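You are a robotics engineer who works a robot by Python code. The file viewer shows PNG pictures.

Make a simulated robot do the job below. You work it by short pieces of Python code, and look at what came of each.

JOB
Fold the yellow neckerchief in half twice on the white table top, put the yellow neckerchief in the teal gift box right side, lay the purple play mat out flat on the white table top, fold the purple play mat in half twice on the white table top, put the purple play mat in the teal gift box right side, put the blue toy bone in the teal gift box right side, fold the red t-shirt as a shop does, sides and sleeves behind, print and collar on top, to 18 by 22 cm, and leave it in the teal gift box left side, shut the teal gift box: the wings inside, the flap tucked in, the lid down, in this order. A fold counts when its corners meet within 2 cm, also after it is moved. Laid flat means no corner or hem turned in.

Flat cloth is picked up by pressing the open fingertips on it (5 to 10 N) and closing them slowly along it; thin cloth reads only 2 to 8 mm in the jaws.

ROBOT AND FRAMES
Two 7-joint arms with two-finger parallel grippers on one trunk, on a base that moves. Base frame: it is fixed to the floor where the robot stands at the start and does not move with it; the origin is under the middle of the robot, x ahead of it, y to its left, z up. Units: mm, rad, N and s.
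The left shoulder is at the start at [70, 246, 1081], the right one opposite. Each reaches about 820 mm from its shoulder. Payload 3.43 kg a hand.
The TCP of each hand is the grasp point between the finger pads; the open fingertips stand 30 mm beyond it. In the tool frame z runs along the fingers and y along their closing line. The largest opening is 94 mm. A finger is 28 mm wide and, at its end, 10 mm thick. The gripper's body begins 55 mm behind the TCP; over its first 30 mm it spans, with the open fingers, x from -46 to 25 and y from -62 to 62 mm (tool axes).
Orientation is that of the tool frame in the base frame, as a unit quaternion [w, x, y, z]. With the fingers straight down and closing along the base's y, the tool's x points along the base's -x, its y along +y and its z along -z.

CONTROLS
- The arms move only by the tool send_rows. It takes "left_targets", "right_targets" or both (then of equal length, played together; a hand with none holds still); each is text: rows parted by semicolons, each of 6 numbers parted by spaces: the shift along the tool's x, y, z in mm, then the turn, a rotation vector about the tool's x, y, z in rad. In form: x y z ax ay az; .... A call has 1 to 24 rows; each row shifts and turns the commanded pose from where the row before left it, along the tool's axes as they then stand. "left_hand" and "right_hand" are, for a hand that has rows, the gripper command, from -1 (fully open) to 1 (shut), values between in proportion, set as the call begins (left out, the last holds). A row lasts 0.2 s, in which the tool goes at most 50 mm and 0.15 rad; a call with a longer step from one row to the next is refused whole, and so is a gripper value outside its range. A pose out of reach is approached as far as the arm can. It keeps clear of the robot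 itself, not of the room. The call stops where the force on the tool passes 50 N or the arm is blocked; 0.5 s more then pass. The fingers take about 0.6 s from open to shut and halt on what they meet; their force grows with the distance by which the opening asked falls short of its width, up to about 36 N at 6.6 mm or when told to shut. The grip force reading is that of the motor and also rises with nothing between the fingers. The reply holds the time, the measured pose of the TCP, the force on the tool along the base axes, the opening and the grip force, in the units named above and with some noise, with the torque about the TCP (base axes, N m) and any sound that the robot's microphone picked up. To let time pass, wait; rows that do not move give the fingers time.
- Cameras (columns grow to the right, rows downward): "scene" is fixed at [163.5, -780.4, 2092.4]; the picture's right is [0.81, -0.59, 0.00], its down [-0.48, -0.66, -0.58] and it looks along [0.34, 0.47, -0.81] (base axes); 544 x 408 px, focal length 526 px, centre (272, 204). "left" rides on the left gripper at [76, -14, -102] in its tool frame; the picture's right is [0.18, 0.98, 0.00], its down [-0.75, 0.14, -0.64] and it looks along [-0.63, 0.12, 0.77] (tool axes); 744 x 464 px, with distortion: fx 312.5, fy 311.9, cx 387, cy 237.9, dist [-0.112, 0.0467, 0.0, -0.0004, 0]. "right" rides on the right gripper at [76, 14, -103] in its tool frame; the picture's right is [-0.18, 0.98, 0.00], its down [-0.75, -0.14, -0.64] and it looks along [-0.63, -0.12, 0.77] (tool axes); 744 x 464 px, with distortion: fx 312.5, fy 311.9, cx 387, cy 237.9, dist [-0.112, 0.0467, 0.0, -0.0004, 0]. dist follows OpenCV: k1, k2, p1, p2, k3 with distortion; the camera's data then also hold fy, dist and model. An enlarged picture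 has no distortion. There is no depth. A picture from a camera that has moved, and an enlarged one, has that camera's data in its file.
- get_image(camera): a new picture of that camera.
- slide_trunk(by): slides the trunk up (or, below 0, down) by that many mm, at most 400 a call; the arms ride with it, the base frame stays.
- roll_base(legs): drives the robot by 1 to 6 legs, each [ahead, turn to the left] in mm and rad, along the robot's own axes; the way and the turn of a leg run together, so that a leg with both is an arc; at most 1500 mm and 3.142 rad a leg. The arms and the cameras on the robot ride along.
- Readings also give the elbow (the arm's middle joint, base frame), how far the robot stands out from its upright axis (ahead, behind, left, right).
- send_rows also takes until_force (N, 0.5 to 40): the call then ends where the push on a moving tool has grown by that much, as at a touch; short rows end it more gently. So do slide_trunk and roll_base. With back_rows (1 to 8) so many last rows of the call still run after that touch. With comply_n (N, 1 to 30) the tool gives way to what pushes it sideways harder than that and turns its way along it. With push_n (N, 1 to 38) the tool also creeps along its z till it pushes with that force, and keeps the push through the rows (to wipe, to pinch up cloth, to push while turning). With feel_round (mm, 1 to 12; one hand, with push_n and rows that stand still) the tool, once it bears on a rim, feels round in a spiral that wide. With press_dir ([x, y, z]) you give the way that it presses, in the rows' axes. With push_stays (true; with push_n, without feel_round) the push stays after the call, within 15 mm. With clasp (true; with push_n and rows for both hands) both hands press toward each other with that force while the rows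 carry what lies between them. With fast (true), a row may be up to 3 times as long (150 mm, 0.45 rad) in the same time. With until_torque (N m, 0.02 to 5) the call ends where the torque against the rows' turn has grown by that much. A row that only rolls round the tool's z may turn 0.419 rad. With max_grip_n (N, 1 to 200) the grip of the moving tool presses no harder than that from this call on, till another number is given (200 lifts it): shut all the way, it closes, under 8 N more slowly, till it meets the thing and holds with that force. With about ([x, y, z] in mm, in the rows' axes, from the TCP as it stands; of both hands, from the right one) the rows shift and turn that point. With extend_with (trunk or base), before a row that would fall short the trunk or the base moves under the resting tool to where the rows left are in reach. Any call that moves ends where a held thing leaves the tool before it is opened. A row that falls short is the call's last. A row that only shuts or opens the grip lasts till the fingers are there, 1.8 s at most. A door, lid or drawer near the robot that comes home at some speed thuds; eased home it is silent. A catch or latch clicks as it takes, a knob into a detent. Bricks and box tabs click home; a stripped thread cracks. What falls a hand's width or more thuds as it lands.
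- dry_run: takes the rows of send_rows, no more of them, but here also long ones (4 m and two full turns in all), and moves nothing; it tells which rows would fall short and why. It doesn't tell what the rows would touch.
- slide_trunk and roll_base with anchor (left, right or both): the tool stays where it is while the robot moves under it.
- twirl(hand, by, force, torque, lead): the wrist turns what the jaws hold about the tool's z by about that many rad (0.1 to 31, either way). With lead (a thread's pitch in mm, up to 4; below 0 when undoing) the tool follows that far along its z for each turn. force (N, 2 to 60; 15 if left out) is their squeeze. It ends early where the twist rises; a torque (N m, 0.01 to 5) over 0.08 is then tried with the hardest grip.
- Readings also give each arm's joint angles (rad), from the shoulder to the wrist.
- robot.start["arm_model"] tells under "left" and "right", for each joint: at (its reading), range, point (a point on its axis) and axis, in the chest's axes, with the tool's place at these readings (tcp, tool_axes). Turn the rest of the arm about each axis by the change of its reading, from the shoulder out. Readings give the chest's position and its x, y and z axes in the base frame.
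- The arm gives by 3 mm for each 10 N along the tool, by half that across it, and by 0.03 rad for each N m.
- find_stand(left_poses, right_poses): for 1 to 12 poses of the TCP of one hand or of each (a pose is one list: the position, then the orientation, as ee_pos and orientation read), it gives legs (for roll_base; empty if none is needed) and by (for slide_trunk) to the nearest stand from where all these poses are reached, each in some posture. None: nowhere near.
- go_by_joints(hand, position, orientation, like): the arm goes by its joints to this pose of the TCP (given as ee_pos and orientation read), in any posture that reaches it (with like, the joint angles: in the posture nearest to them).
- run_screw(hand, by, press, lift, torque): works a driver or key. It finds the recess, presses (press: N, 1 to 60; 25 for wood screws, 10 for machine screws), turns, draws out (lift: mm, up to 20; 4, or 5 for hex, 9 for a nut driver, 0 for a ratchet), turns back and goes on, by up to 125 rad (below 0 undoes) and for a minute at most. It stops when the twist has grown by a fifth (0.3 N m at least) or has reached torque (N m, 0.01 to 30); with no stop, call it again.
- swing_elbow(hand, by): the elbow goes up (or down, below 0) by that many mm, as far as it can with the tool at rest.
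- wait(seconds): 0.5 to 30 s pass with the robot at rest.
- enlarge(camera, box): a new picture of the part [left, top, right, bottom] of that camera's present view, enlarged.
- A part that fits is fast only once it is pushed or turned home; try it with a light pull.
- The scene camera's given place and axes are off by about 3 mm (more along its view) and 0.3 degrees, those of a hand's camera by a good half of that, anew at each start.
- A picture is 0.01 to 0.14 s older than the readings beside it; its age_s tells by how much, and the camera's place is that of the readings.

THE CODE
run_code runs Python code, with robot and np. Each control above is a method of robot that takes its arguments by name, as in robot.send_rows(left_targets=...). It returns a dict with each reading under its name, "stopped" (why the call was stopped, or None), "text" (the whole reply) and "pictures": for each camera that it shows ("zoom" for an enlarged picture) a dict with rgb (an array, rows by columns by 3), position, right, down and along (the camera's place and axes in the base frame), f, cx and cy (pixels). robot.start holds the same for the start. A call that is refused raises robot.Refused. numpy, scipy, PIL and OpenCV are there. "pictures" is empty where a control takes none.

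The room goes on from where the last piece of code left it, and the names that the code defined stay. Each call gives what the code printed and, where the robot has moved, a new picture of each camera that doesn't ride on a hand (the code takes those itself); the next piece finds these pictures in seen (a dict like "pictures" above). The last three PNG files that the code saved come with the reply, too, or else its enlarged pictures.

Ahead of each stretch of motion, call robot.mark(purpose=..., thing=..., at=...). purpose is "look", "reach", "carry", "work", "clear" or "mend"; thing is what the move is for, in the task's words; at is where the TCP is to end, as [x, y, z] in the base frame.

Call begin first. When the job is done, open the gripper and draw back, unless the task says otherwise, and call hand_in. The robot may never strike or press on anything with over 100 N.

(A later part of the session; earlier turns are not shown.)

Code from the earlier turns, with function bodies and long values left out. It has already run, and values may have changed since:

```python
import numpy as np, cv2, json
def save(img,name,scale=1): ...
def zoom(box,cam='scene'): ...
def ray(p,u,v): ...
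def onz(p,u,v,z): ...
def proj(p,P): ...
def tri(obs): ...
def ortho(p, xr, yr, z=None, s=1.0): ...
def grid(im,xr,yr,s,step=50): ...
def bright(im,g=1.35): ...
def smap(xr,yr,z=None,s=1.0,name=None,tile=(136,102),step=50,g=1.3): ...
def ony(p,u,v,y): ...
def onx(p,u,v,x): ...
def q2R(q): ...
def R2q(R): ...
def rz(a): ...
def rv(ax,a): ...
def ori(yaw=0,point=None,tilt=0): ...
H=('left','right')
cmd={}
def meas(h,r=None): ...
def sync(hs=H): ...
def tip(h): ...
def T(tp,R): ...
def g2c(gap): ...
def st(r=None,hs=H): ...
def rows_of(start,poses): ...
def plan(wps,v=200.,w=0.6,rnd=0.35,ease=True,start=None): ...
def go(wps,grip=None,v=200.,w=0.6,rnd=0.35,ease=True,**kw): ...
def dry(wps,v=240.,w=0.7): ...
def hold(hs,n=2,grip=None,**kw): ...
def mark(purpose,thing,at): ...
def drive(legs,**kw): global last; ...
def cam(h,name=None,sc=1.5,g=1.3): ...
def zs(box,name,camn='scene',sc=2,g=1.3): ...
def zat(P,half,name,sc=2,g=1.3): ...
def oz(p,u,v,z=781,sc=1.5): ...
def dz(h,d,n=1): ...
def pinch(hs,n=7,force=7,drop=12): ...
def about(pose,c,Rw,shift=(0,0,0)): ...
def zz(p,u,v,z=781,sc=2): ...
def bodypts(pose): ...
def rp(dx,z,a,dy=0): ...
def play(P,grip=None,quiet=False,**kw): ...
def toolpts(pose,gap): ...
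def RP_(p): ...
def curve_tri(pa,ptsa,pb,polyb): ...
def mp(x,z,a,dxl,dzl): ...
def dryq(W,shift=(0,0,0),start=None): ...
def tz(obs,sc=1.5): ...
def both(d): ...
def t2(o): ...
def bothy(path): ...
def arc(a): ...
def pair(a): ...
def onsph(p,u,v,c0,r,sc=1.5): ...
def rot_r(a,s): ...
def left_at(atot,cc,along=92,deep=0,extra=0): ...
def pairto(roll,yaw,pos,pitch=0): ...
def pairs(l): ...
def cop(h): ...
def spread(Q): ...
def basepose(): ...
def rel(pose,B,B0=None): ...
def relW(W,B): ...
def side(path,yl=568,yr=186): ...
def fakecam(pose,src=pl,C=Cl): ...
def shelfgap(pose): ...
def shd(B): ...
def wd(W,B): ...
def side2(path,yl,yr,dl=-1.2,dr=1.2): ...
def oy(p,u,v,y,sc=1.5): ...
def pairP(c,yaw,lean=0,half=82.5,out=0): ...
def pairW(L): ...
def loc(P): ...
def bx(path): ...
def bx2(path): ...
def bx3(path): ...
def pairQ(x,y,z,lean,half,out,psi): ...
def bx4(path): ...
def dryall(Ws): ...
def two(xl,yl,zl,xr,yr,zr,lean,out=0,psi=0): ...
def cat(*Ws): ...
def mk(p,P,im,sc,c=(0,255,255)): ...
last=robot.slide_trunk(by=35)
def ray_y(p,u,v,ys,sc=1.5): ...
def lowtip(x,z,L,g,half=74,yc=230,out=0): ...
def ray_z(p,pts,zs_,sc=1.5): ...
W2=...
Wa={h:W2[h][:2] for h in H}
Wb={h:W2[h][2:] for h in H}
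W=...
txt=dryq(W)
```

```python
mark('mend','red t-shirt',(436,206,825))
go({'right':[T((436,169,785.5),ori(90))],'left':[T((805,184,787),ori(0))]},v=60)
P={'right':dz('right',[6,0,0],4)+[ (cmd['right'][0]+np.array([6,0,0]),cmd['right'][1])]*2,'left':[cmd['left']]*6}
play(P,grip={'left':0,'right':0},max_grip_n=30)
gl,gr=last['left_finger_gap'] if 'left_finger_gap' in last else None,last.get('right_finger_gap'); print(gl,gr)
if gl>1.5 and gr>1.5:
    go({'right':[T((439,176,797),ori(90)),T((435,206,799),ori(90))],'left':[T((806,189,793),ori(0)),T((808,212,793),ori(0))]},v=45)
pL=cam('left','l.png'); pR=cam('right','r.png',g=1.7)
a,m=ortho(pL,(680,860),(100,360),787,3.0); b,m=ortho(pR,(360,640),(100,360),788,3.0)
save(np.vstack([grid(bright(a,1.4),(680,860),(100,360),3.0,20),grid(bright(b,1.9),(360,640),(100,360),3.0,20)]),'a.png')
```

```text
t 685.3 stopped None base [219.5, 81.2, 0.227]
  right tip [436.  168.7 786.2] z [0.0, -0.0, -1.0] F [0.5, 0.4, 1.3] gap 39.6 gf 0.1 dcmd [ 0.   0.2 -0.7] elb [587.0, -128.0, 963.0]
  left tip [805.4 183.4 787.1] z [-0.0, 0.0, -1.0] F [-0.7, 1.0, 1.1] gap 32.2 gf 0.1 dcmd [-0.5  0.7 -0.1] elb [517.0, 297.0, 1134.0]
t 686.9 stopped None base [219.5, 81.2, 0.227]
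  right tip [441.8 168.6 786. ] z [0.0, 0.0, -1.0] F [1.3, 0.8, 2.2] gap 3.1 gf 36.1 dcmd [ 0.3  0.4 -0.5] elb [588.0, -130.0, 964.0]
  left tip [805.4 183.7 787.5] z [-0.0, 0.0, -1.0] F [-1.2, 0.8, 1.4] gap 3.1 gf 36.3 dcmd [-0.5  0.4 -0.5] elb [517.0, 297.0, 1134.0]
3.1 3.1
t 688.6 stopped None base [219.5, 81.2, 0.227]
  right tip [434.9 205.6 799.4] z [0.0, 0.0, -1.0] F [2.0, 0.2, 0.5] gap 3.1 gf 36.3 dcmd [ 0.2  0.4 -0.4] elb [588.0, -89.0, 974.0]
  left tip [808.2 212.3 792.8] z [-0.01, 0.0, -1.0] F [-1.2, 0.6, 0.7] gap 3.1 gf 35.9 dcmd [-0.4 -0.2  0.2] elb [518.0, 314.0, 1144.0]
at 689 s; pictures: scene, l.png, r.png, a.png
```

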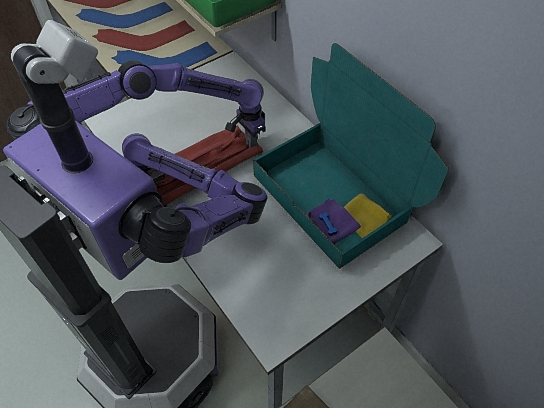

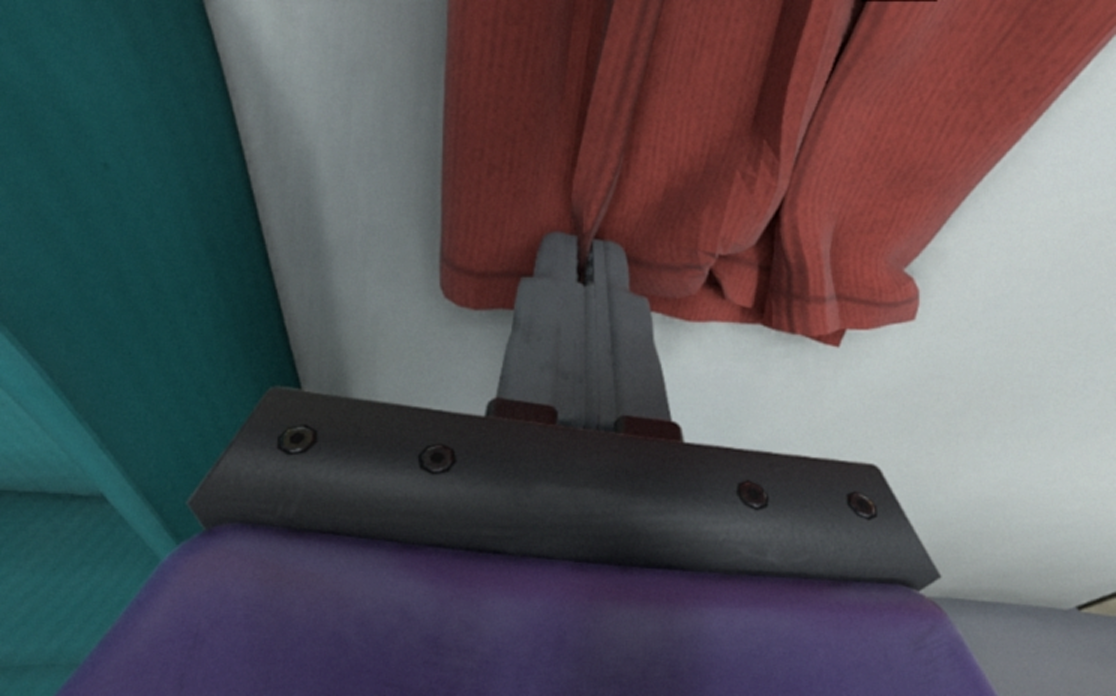

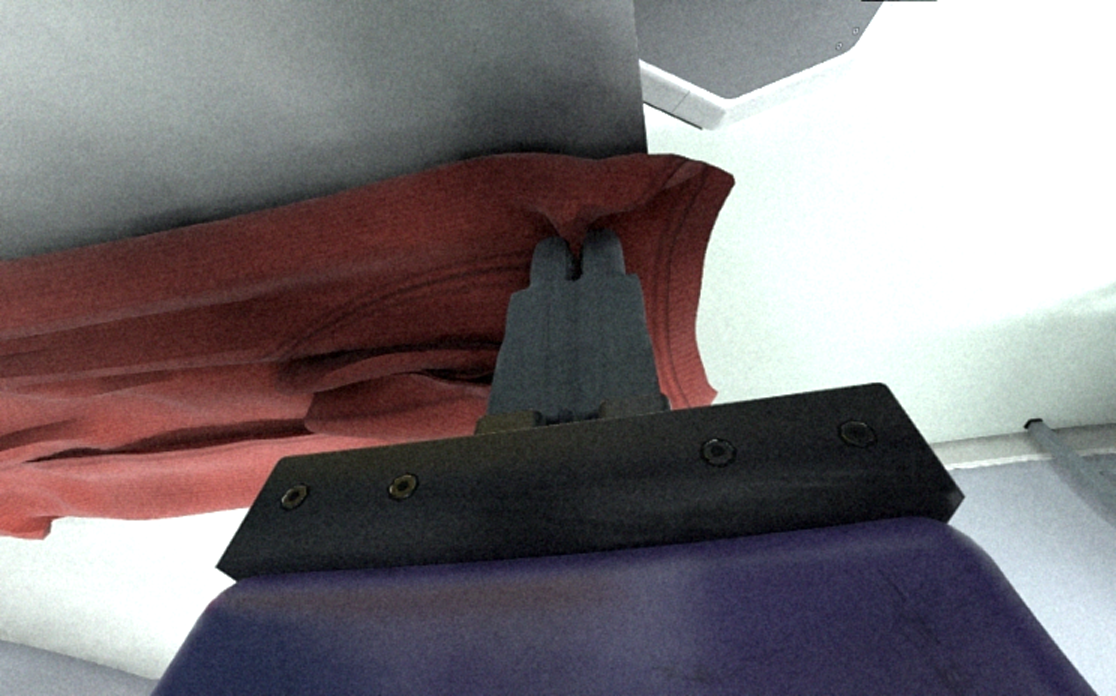

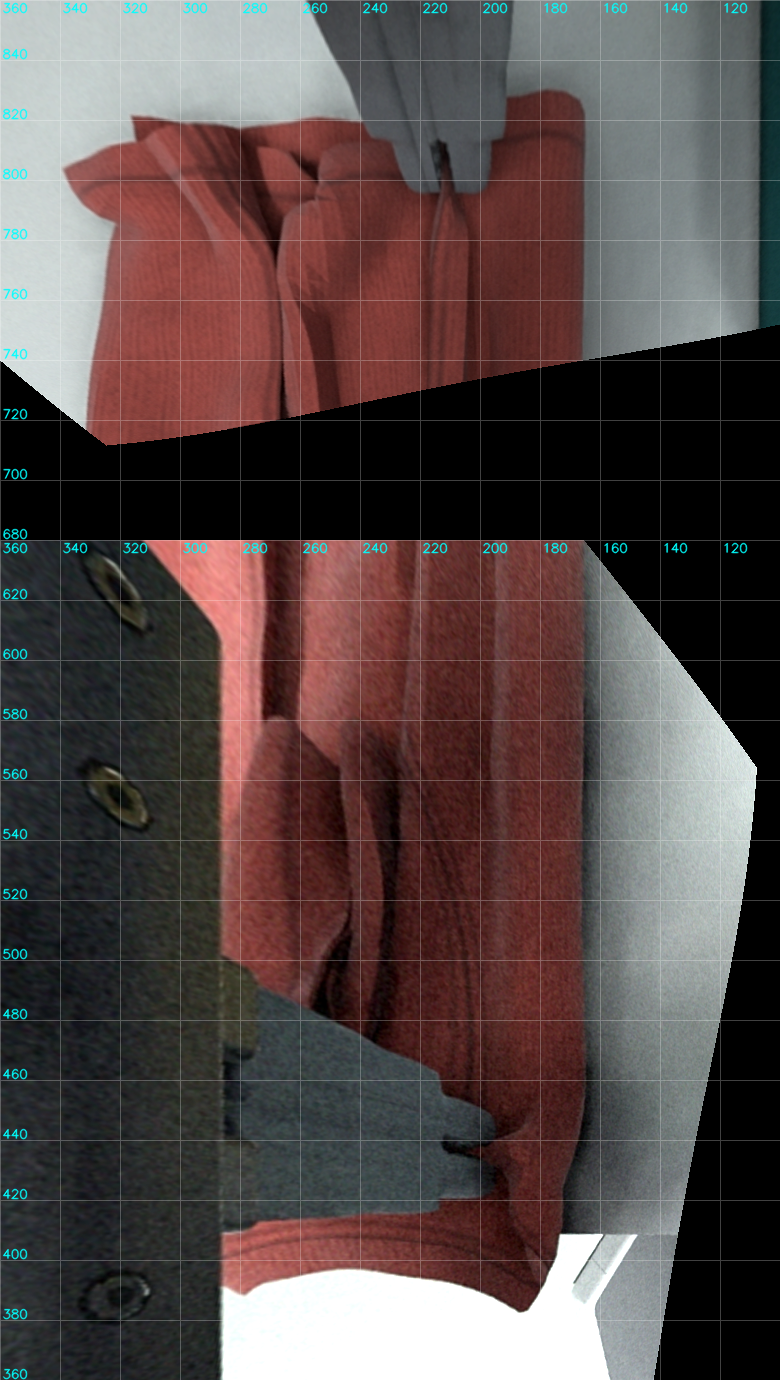

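```python
mark('mend','red t-shirt',(440,305,850))
W1={'right':[T((435,205,791),ori(90))],'left':[T((808,211,790),ori(0))]}
W2={'right':[T((424,205,793),ori(90))],'left':[T((808,227,793),ori(0))]}
W3={'right':[T((425,210,825),ori(90)),T((440,300,828),ori(90))],'left':[T((806,235,822),ori(0)),T((796,285,826),ori(0))]}
txt=dryall([W1,W2,W3]); print(txt[:400]); print([round(shelfgap(q)) for q in W3['left']])
if 'every row' in txt and min(shelfgap(q) for q in W3['left'])>15:
    go(W1,v=40)
    play({h:[(cmd[h][0]+(W2[h][0][0]-cmd[h][0])*f,cmd[h][1]) for f in (0.0,0.35,0.7,1.0)] for h in H},grip={'left':22,'right':22})
    go(W3,v=130)
    pL=cam('left','l.png'); pR=cam('right','r.png',g=1.7)
    a,m=ortho(pL,(680,860),(120,380),787,3.0); b,m=ortho(pR,(360,640),(120,380),788,3.0)
    save(np.vstack([grid(bright(a,1.4),(680,860),(120,380),3.0,20),grid(bright(b,1.9),(360,640),(120,380),3.0,20)]),'a.png')
```

```text
every row is in reach
[98, 51]
t 690.2 stopped None base [219.5, 81.2, 0.227]
  right tip [435.2 204.6 791.4] z [0.0, 0.0, -1.0] F [2.1, 0.4, 0.9] gap 3.1 gf 36.3 dcmd [-0.1  0.4 -0.4] elb [584.0, -92.0, 966.0]
  left tip [807.8 210.6 789.6] z [-0.01, 0.0, -1.0] F [-1.5, 0.9, 1.2] gap 3.1 gf 36.0 dcmd [0.  0.5 0.4] elb [518.0, 313.0, 1142.0]
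t 691.7 stopped None base [219.5, 81.2, 0.227]
  left tip [808.5 227.  792.5] z [0.0, -0.0, -1.0] F [-0.1, 0.2, 0.3] gap 22.1 gf 0.1 dcmd [-0.4 -0.1  0.5] elb [518.0, 325.0, 1151.0]
  right tip [423.6 204.8 793.2] z [0.0, 0.0, -1.0] F [0.9, 0.2, 0.8] gap 22.1 gf 0.0 dcmd [ 0.5  0.2 -0.2] elb [585.0, -86.0, 969.0]
t 693.5 stopped None base [219.5, 81.2, 0.227]
  right tip [439.7 299.9 828.3] z [0.0, -0.0, -1.0] F [0.5, 0.0, 0.3] gap 22.1 gf 0.0 dcmd [ 0.3  0.1 -0.3] elb [566.0, -6.0, 995.0]
  left tip [796.4 285.1 825.7] z [0.0, -0.0, -1.0] F [-0.7, 0.5, 0.2] gap 22.1 gf 0.1 dcmd [-0.3 -0.2  0.3] elb [507.0, 367.0, 1197.0]
at 694 s; pictures: scene, l.png, r.png, a.png
```

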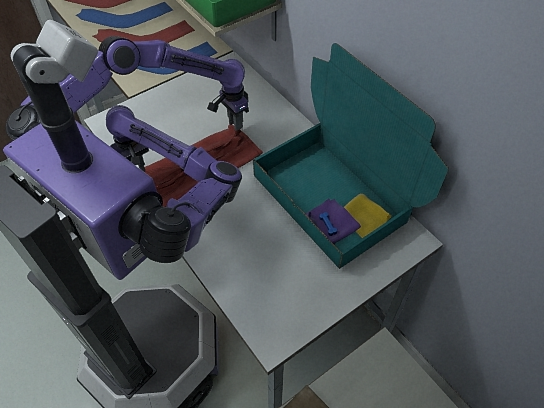

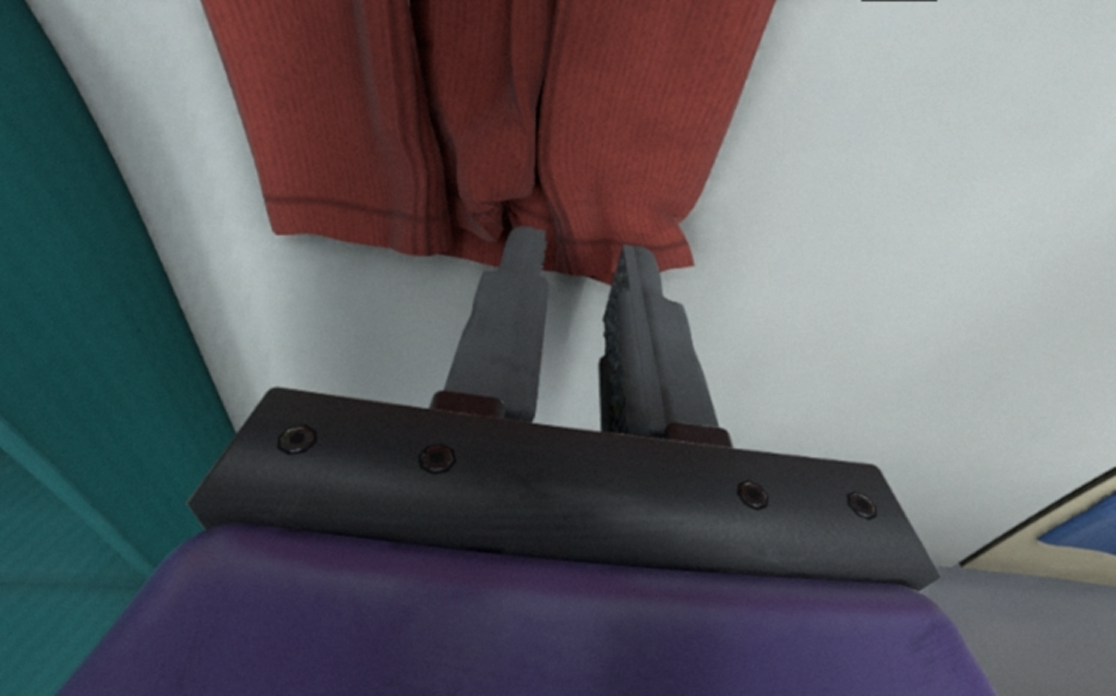

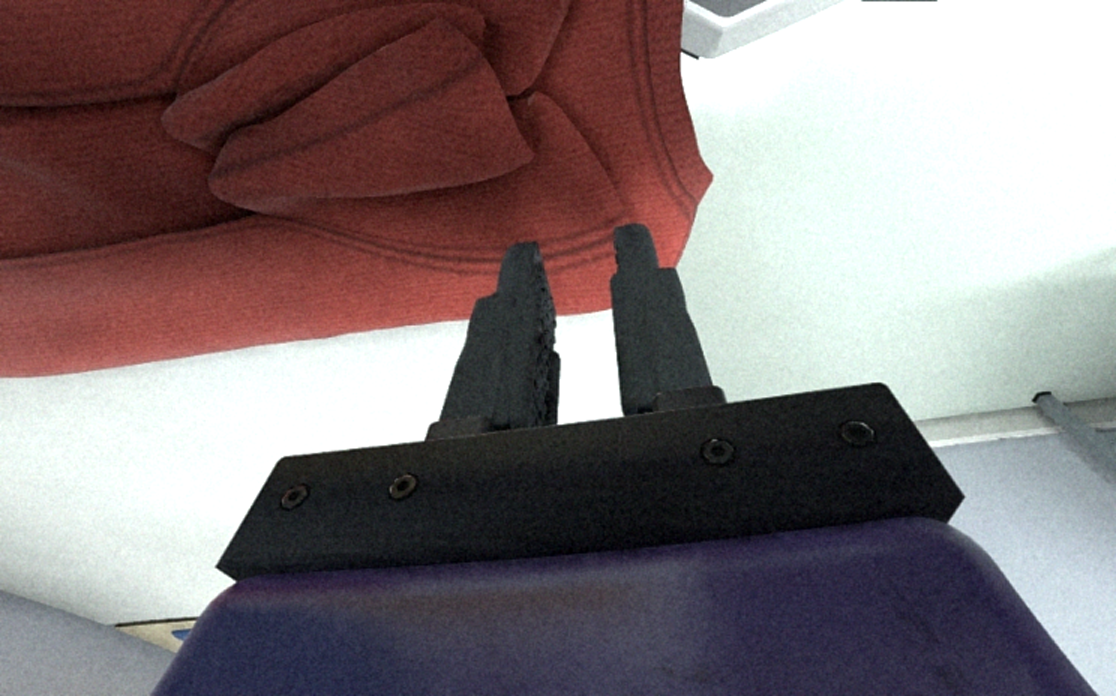

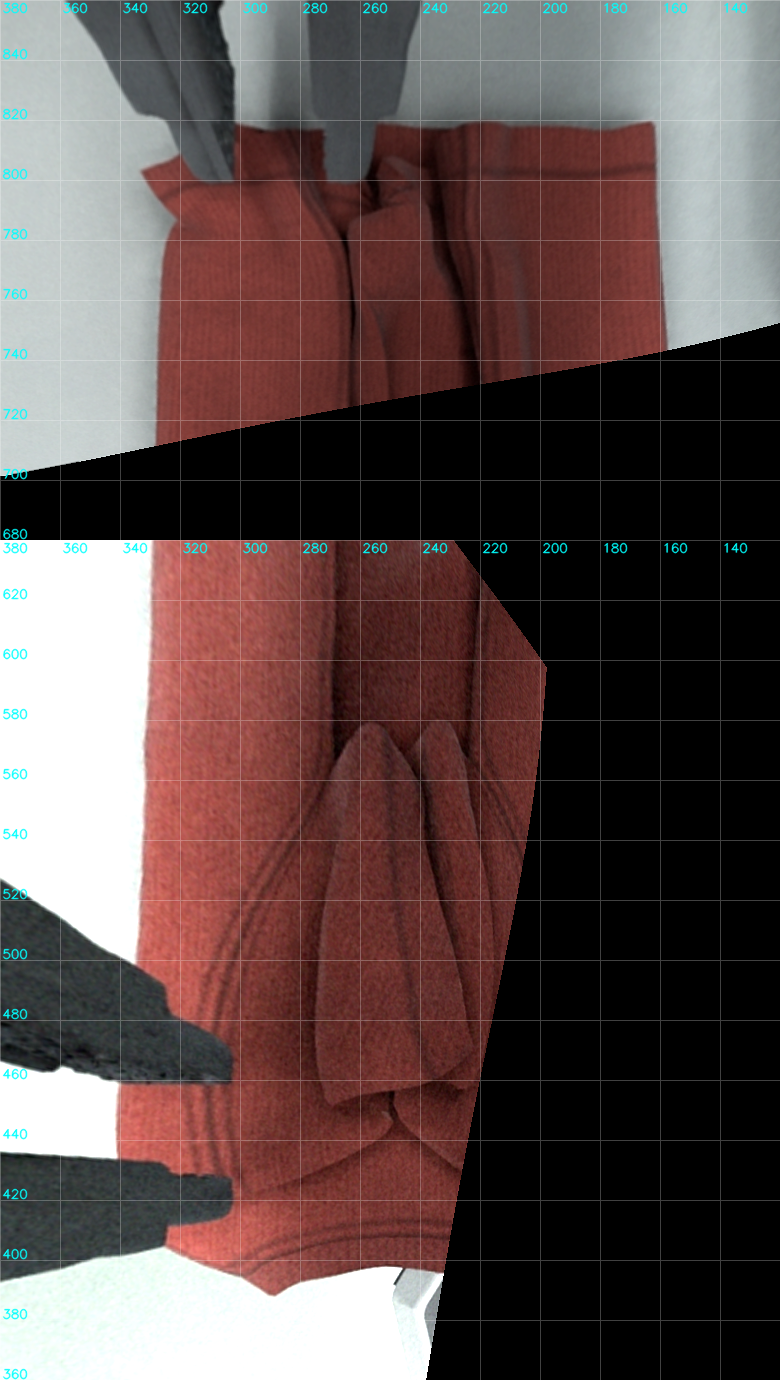

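```python
mark('mend','red t-shirt',(436,272,825))
W={'right':[T((434,303,808),ori(90)),T((434,303,785.5),ori(90))],'left':[T((803,289,808),ori(0)),T((803,289,788),ori(0))]}
txt=dryq(W); print(txt, [round(shelfgap(q)) for q in W['left']])
if 'every row' in txt:
    go(W,grip={'right':40,'left':28},v=[70,40])
    P={'right':dz('right',[6,0,0],4)+[ (cmd['right'][0]+np.array([6,0,0]),cmd['right'][1])]*2,'left':[cmd['left']]*6}
    play(P,grip={'left':0,'right':0},max_grip_n=30)
    gl,gr=last['left_finger_gap'],last['right_finger_gap']
    if gl>1.5 and gr>1.5:
        go({'right':[T((438,297,797),ori(90)),T((434,274,798),ori(90))],'left':[T((805,286,793),ori(0)),T((811,276,793),ori(0))]},v=40)
    pL=cam('left','l.png'); pR=cam('right','r.png',g=1.7)
    a,m=ortho(pL,(680,860),(120,380),787,3.0); b,m=ortho(pR,(360,640),(120,380),788,3.0)
    save(np.vstack([grid(bright(a,1.4),(680,860),(120,380),3.0,20),grid(bright(b,1.9),(360,640),(120,380),3.0,20)]),'a.png')
```

```text
every row is in reach [58, 71]
t 695.2 stopped None base [219.5, 81.2, 0.227]
  right tip [434. 303. 786.] z [0.0, -0.0, -1.0] F [0.6, 0.4, 0.9] gap 40.1 gf 0.0 dcmd [ 0.1  0.  -0.5] elb [552.0, -9.0, 970.0]
  left tip [803.3 290.1 788.3] z [0.0, -0.0, -1.0] F [-0.1, 0.4, 1.2] gap 28.1 gf 0.1 dcmd [-0.2 -1.2 -0.3] elb [515.0, 363.0, 1165.0]
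t 696.7 stopped None base [219.5, 81.2, 0.227]
  right tip [439.5 302.8 785.8] z [0.0, -0.0, -1.0] F [1.1, 0.2, 1.0] gap 2.9 gf 33.2 dcmd [ 0.6  0.2 -0.3] elb [552.0, -11.0, 967.0]
  left tip [803.  289.5 788. ] z [0.0, -0.0, -1.0] F [-0.3, 0.3, 1.3] gap 3.4 gf 33.2 dcmd [ 0.1 -0.6  0. ] elb [515.0, 363.0, 1165.0]
t 698.5 stopped None base [219.5, 81.2, 0.227]
  right tip [434.1 274.5 797.7] z [0.0, -0.0, -1.0] F [2.4, 1.0, 0.2] gap 2.9 gf 32.7 dcmd [ 0.  -0.5  0.3] elb [566.0, -30.0, 972.0]
  left tip [811.2 276.7 792.9] z [0.0, -0.0, -1.0] F [-2.8, 1.0, -0.3] gap 3.4 gf 32.9 dcmd [-0.2 -0.8  0.1] elb [517.0, 352.0, 1156.0]
at 699 s; pictures: scene, l.png, r.png, a.png
```

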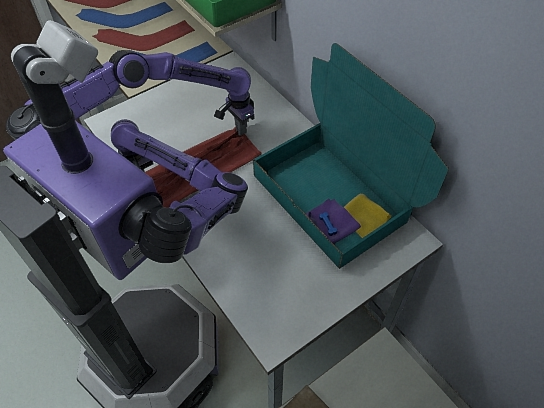

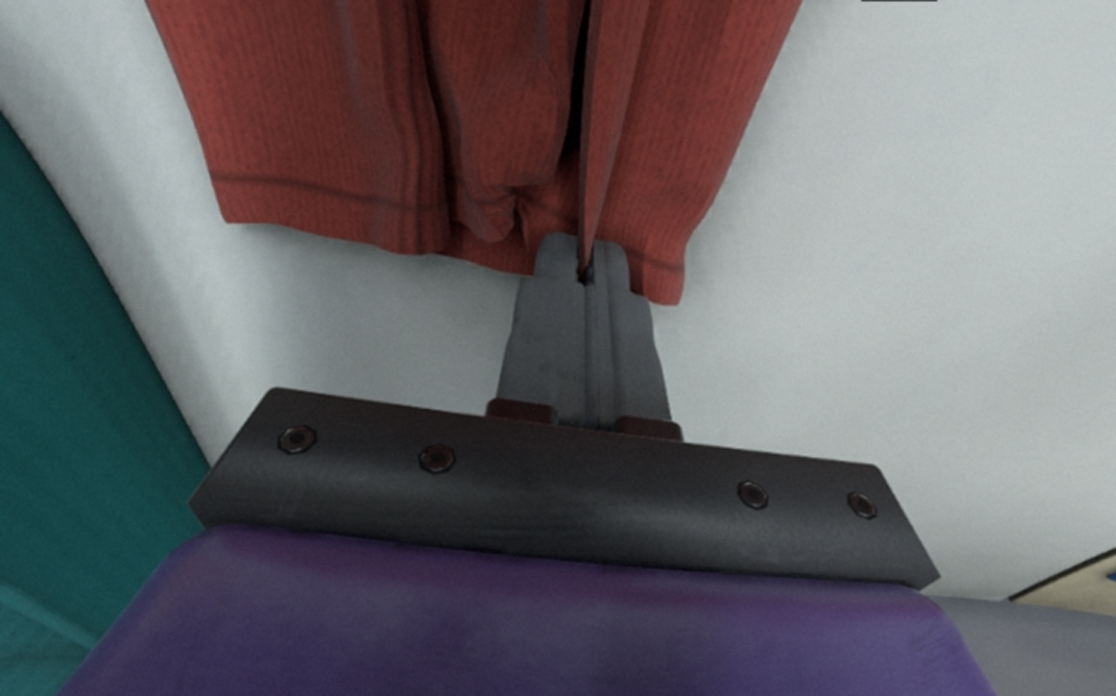

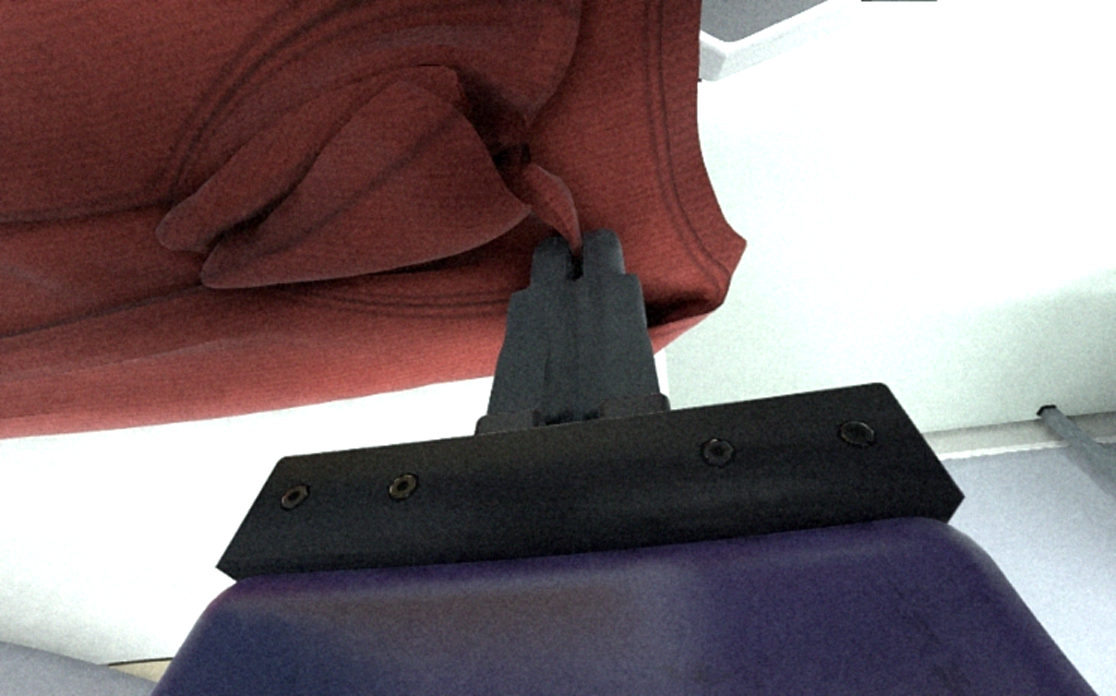

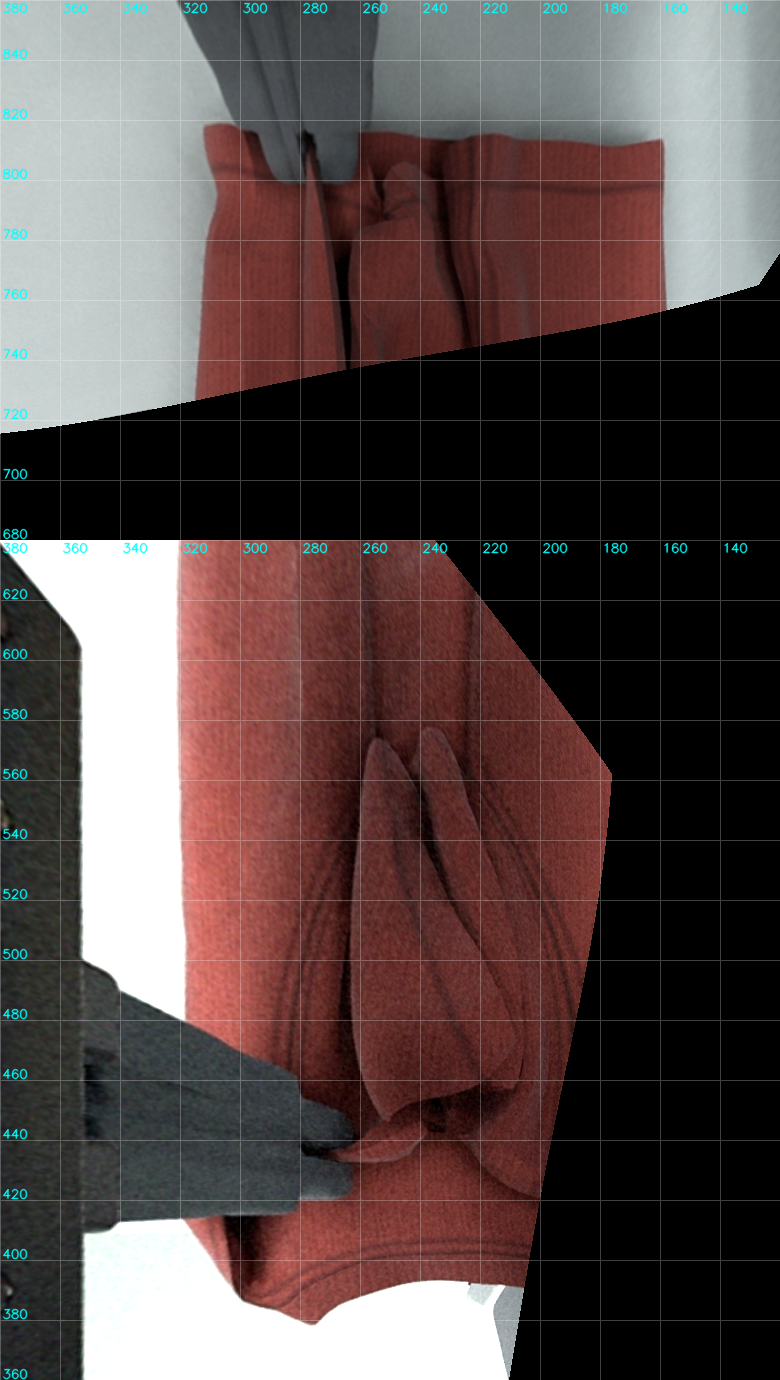

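```python
mark('reach','red t-shirt',(780,306,860))
W1={'right':[T((436,272,792),ori(90))],'left':[T((809,281,790),ori(0))]}
W2={'right':[T((425,272,795),ori(90))],'left':[T((809,267,794),ori(0))]}
W3={'right':[T((427,268,838),ori(90)),T((600,195,865),ori(90)),T((778,168,835),ori(90))],
    'left':[T((806,264,825),ori(0)),T((790,292,836),ori(-45)),T((778,306,835),ori(-90))]}
txt=dryall([W1,W2,W3]); print(txt[:400]); print([round(shelfgap(q)) for q in W3['left']], wd(W3,basepose()))
if 'every row' in txt and min(shelfgap(q) for q in W3['left'])>15:
    go(W1,v=40)
    play({h:[(cmd[h][0]+(W2[h][0][0]-cmd[h][0])*f,cmd[h][1]) for f in (0.0,0.35,0.7,1.0)] for h in H},grip={'left':22,'right':22})
    go({h:W3[h][:1] for h in H},v=130)
    go({h:W3[h][1:] for h in H},grip={'left':48,'right':48},v=200,w=0.7)
    mark('reach','red t-shirt',(778,306,865))
    drive([[-48,0]],anchor='both'); print(basepose())
    pL=cam('left'); pR=cam('right')
    a,m=ortho(pL,(480,840),(110,380),787,2.5); b,m=ortho(pR,(480,840),(110,380),787,2.5)
    save(np.hstack([grid(bright(a,1.4),(480,840),(110,380),2.5,20),grid(bright(b,1.4),(480,840),(110,380),2.5,20)]),'a.png')
    smap((340,760),(80,380),z=786,s=2.4,name='m.png',tile=(91,68),step=20,g=1.6)
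```

```text
every row is in reach
[70, 41, 31] {'right': [420, 426, 537], 'left': [582, 563, 550]}
t 699.6 stopped None base [219.5, 81.2, 0.227]
  right tip [435.5 271.9 792.3] z [0.0, -0.0, -1.0] F [1.8, 0.6, 0.3] gap 2.9 gf 32.9 dcmd [ 0.6  0.1 -0.3] elb [566.0, -34.0, 969.0]
  left tip [809.2 281.3 790.1] z [0.0, -0.0, -1.0] F [-1.8, 0.5, 1.2] gap 3.4 gf 33.1 dcmd [-0.1 -0.4 -0.1] elb [516.0, 355.0, 1158.0]
t 705.7 stopped None base [219.5, 81.2, 0.227]
  left tip [809.4 267.3 793.9] z [0.0, -0.0, -1.0] F [-0.8, 1.1, 0.5] gap 22.3 gf 0.2 dcmd [-0.3 -0.4  0.1] elb [516.0, 347.0, 1158.0]
  right tip [424.9 271.8 794.6] z [-0.0, 0.0, -1.0] F [0.7, 0.3, 0.3] gap 22.1 gf 0.1 dcmd [0.1 0.3 0.4] elb [566.0, -31.0, 971.0]
t 706.8 stopped None base [219.5, 81.2, 0.227]
  left tip [806.4 264.  824.6] z [0.0, -0.0, -1.0] F [-0.8, 1.1, -0.3] gap 22.3 gf 0.1 dcmd [-0.3 -0.1  0.4] elb [511.9, 353.0, 1181.0]
  right tip [426.9 267.6 837.9] z [-0.0, 0.0, -1.0] F [1.0, 0.3, 0.1] gap 22.1 gf 0.0 dcmd [0.1 0.5 0.1] elb [579.0, -27.0, 998.0]
t 710.0 stopped None base [219.5, 81.2, 0.227]
  left tip [778.2 306.1 835.2] z [-0.0, -0.0, -1.0] F [-1.2, 0.3, 0.1] gap 48.2 gf 0.1 dcmd [-0.2 -0.2 -0.2] elb [495.0, 429.0, 1189.0]
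  right tip [777.5 167.7 834.6] z [0.0, -0.0, -1.0] F [0.7, 0.5, 0.2] gap 48.0 gf 0.0 dcmd [0.5 0.3 0.4] elb [604.0, -114.0, 997.0]
t 712.1 stopped None base [167.7, 69.5, 0.231]
  left tip [778.9 306.3 834.7] z [-0.0, -0.0, -1.0] F [-1.0, 0.3, 0.0] gap 48.2 gf 0.1 dcmd [0. 0. 0.] elb [465.0, 384.0, 1148.0]
  right tip [778.7 168.2 835. ] z [0.0, 0.0, -1.0] F [0.8, 0.6, 0.2] gap 48.0 gf 0.1 dcmd [0. 0. 0.] elb [560.0, -85.0, 1020.0]
[170.5  69.6  13.1]
at 712 s; pictures: scene, a.png, m.png
```

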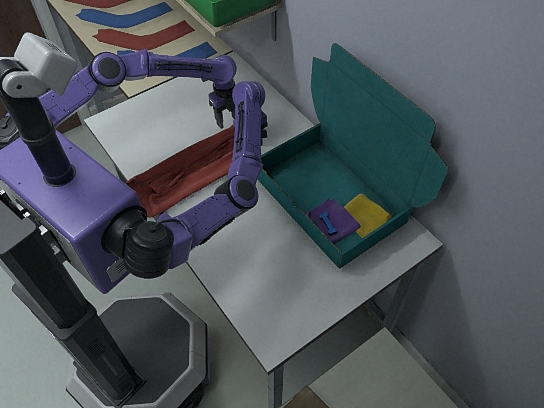

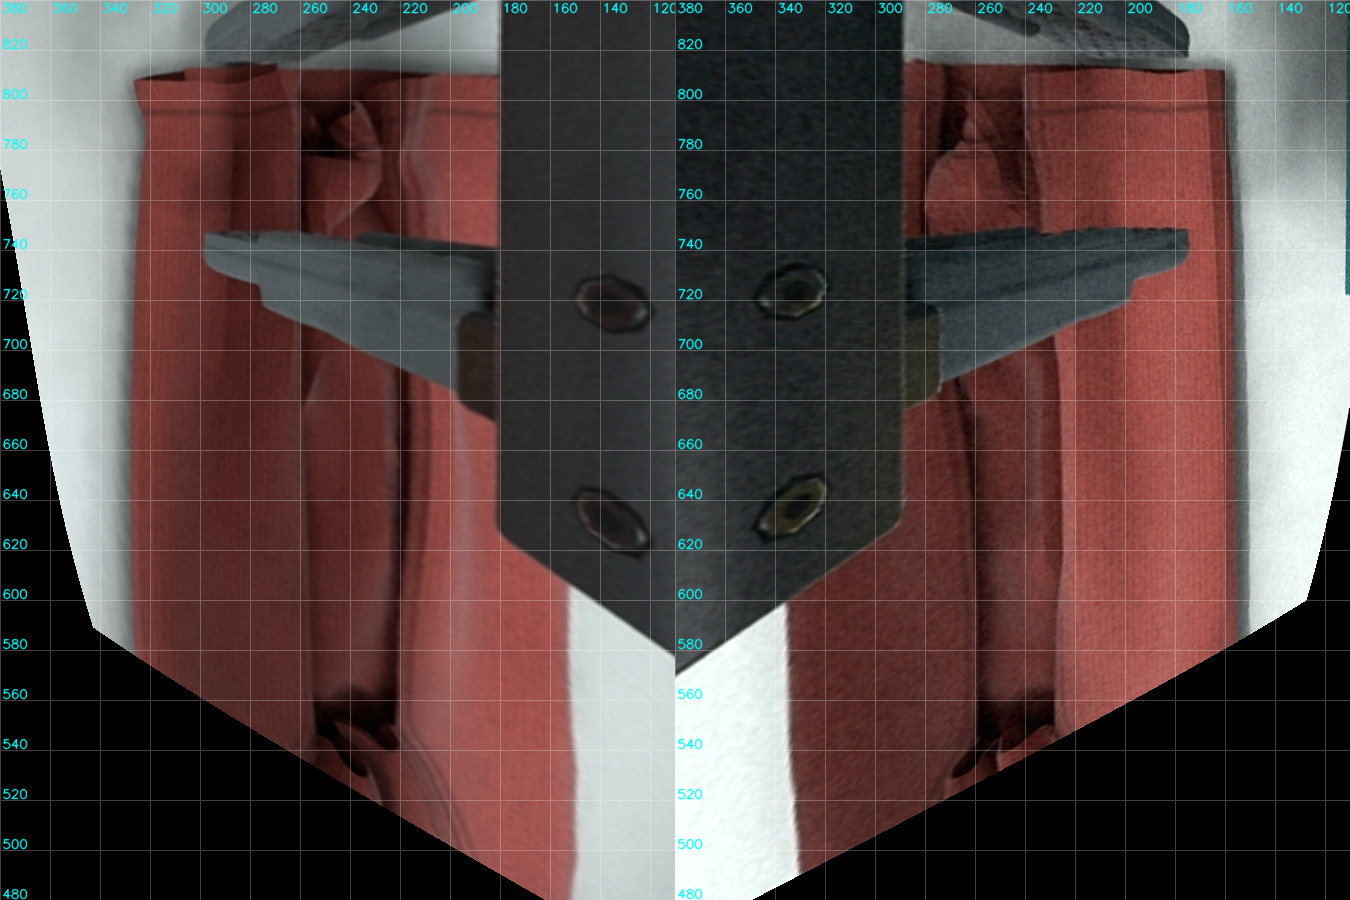

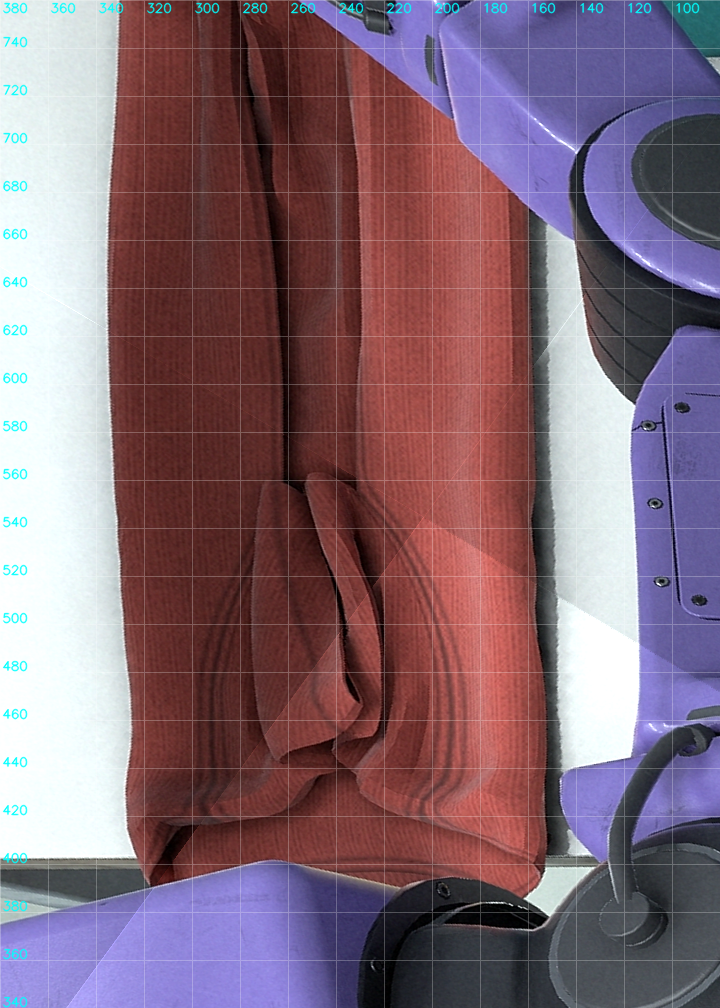

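```python
mark('reach','red t-shirt',(779,312,815))
W={'left':[T((779,312,795),ori(-90))],'right':[T((779,171,795),ori(90))]}
txt=dryq({h:W[h]+[(W[h][0][0]-np.array([0,0,14]),W[h][0][1])] for h in H}); print(txt, wd(W,basepose()))
if 'every row' in txt:
    go(W,v=80)
    pinch(H,n=8,force=9,drop=14)
    gl,gr=last['left_finger_gap'],last['right_finger_gap']
    if gl>4 and gr>4:
        mark('work','red t-shirt',(765,313,880))
        W=bx4([(778,241.5,802,1,71,0,0),(766,241,850,4,72,0,0)])
        print([round(shelfgap(q)) for q in W['left']]); txt=dryq(W); print(txt)
        if 'every row' in txt and min(shelfgap(q) for q in W['left'])>15: go(W,v=[50,110])
    pL=cam('left','l.png'); pR=cam('right','r.png')
    smap((340,620),(80,380),z=786,s=3.2,name='m.png',tile=(91,68),step=20,g=1.6)
```

```text
every row is in reach {'left': [600], 'right': [587]}
t 713.4 stopped None base [167.7, 69.5, 0.231]
  left tip [778.7 311.9 795.7] z [-0.0, -0.0, -1.0] F [0.1, 0.1, 0.3] gap 48.2 gf 0.0 dcmd [ 0.3  0.  -0.7] elb [468.0, 380.0, 1125.0]
  right tip [779.1 171.3 795.4] z [0.0, 0.0, -1.0] F [0.3, 0.5, 0.7] gap 48.0 gf 0.0 dcmd [ 0.  -0.3 -0.4] elb [555.0, -79.0, 1011.0]
touch [array([778.4, 311.5, 785. ]), array([778.4, 171.2, 784.9])] True
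t 719.0 stopped None base [167.7, 69.5, 0.231]
  left tip [777.8 311.3 784. ] z [0.0, -0.01, -1.0] F [-2.0, 0.2, 8.5] gap 4.3 gf 35.9 dcmd [0. 0. 0.] elb [469.0, 374.0, 1114.0]
  right tip [777.6 171.7 783.9] z [-0.0, 0.01, -1.0] F [-0.2, 0.7, 9.1] gap 5.5 gf 32.9 dcmd [0. 0. 0.] elb [552.0, -75.0, 1007.0]
[48, 31]
every row is in reach
t 720.9 stopped None base [167.7, 69.5, 0.231]
  left tip [766.8 312.9 845.1] z [0.07, 0.0, -1.0] F [-0.6, -0.3, 0.4] gap 4.3 gf 36.5 dcmd [-0.8  0.2  4.9] elb [453.0, 409.0, 1185.0]
  right tip [767.1 169.  845.1] z [0.07, -0.01, -1.0] F [0.6, 0.6, 0.1] gap 5.3 gf 32.8 dcmd [-1.  -0.2  4.9] elb [562.0, -103.0, 1016.0]
!! ['right'] None ['chest position: [170.3, 69.6, 1117.5]', 'chest axes: [[0.9738, 0.2275, -0.0003], [-0.2275, 0.9738, 0.0], [0.0003, 0.0001, 1.0]]']
at 721 s; pictures: scene, l.png, r.png, m.png
```

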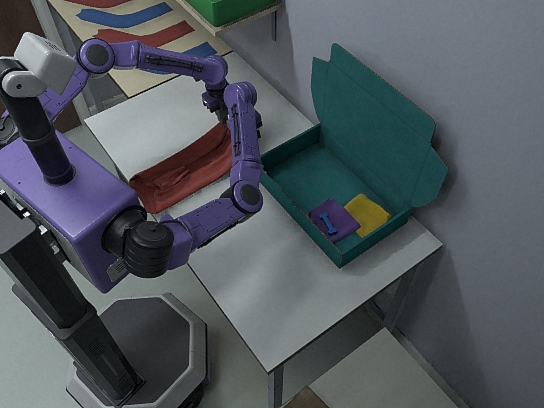

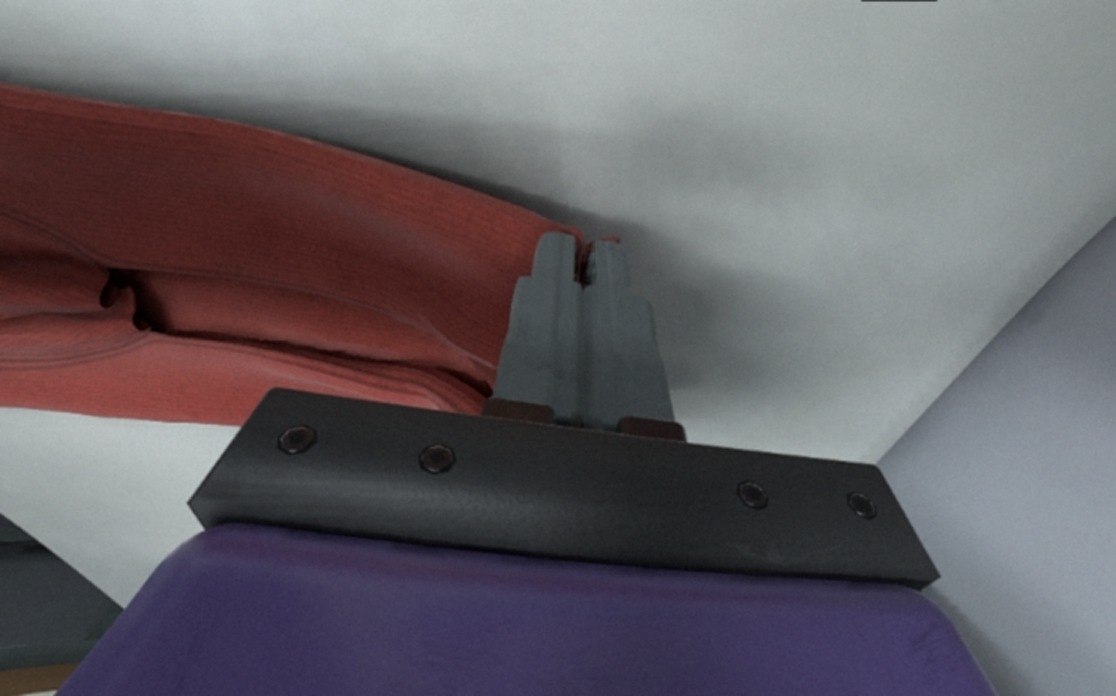

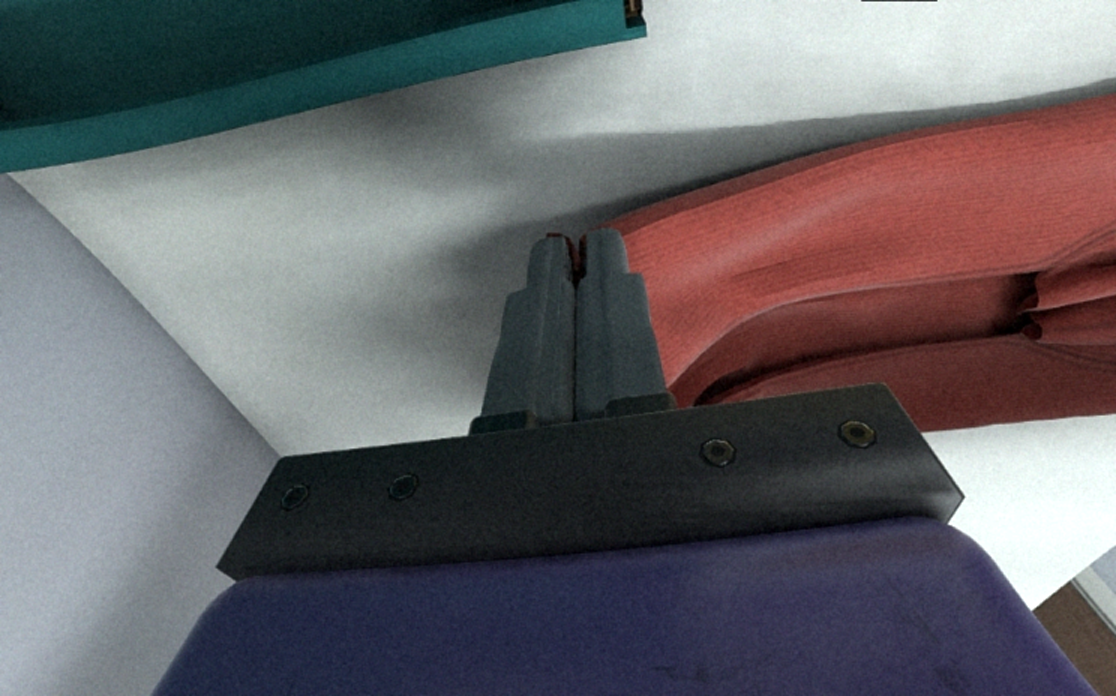

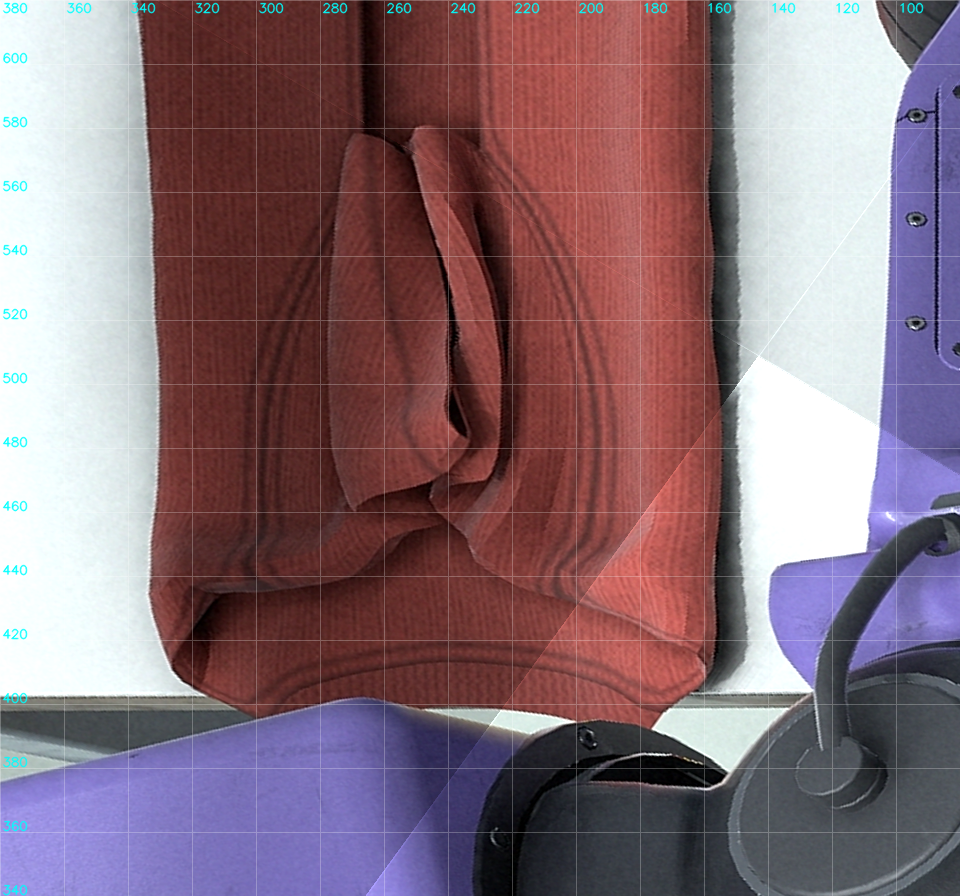

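```python
mark('work','red t-shirt',(445,313,830))
W=bx4([(725,240.5,897,7,73,0,0),(672,240,926,11,73,0,0),(620,240,934,16,73,0,0)])
print([round(shelfgap(q)) for q in W['left']],wd(W,basepose())); txt=dryq(W); print(txt)
if 'every row' in txt and min(shelfgap(q) for q in W['left'])>15:
    go(W,v=130)
    drive([[-174,0]],anchor='both'); print(basepose())
    pL=cam('left','l.png'); pR=cam('right','r.png')
    a,m=ortho(pL,(340,680),(100,380),788,2.5); b,m=ortho(pR,(340,680),(100,380),788,2.5)
    save(np.hstack([grid(bright(a,1.4),(340,680),(100,380),2.5,20),grid(bright(b,1.4),(340,680),(100,380),2.5,20)]),'a.png')
```

```text
[64, 110, 162] {'left': [516, 451, 382], 'right': [517, 468, 421]}
every row is in reach
t 723.2 stopped None base [167.7, 69.5, 0.231]
  left tip [619.8 313.2 934.1] z [0.27, -0.0, -0.96] F [-0.5, -0.2, 0.6] gap 4.3 gf 35.3 dcmd [ 0.1 -0.2 -0.1] elb [325.0, 485.0, 1314.0]
  right tip [620.  166.3 933.5] z [0.27, -0.0, -0.96] F [0.2, 1.5, 0.4] gap 5.3 gf 32.2 dcmd [-0.1  0.7  0.4] elb [579.0, -157.0, 1055.0]
t 727.2 stopped None base [-1.7, 27.0, 0.229]
  left tip [618.9 313.1 933.6] z [0.27, 0.0, -0.96] F [-1.4, -0.2, 0.4] gap 4.3 gf 36.1 dcmd [0. 0. 0.] elb [249.0, 407.0, 1235.0]
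  right tip [618.4 166.7 933.6] z [0.28, -0.0, -0.96] F [-0.7, 1.5, 0.4] gap 5.3 gf 32.7 dcmd [0. 0. 0.] elb [397.0, -116.0, 1057.0]
[ 0.1 29.8 13.1]
at 727 s; pictures: scene, l.png, r.png, a.png
```

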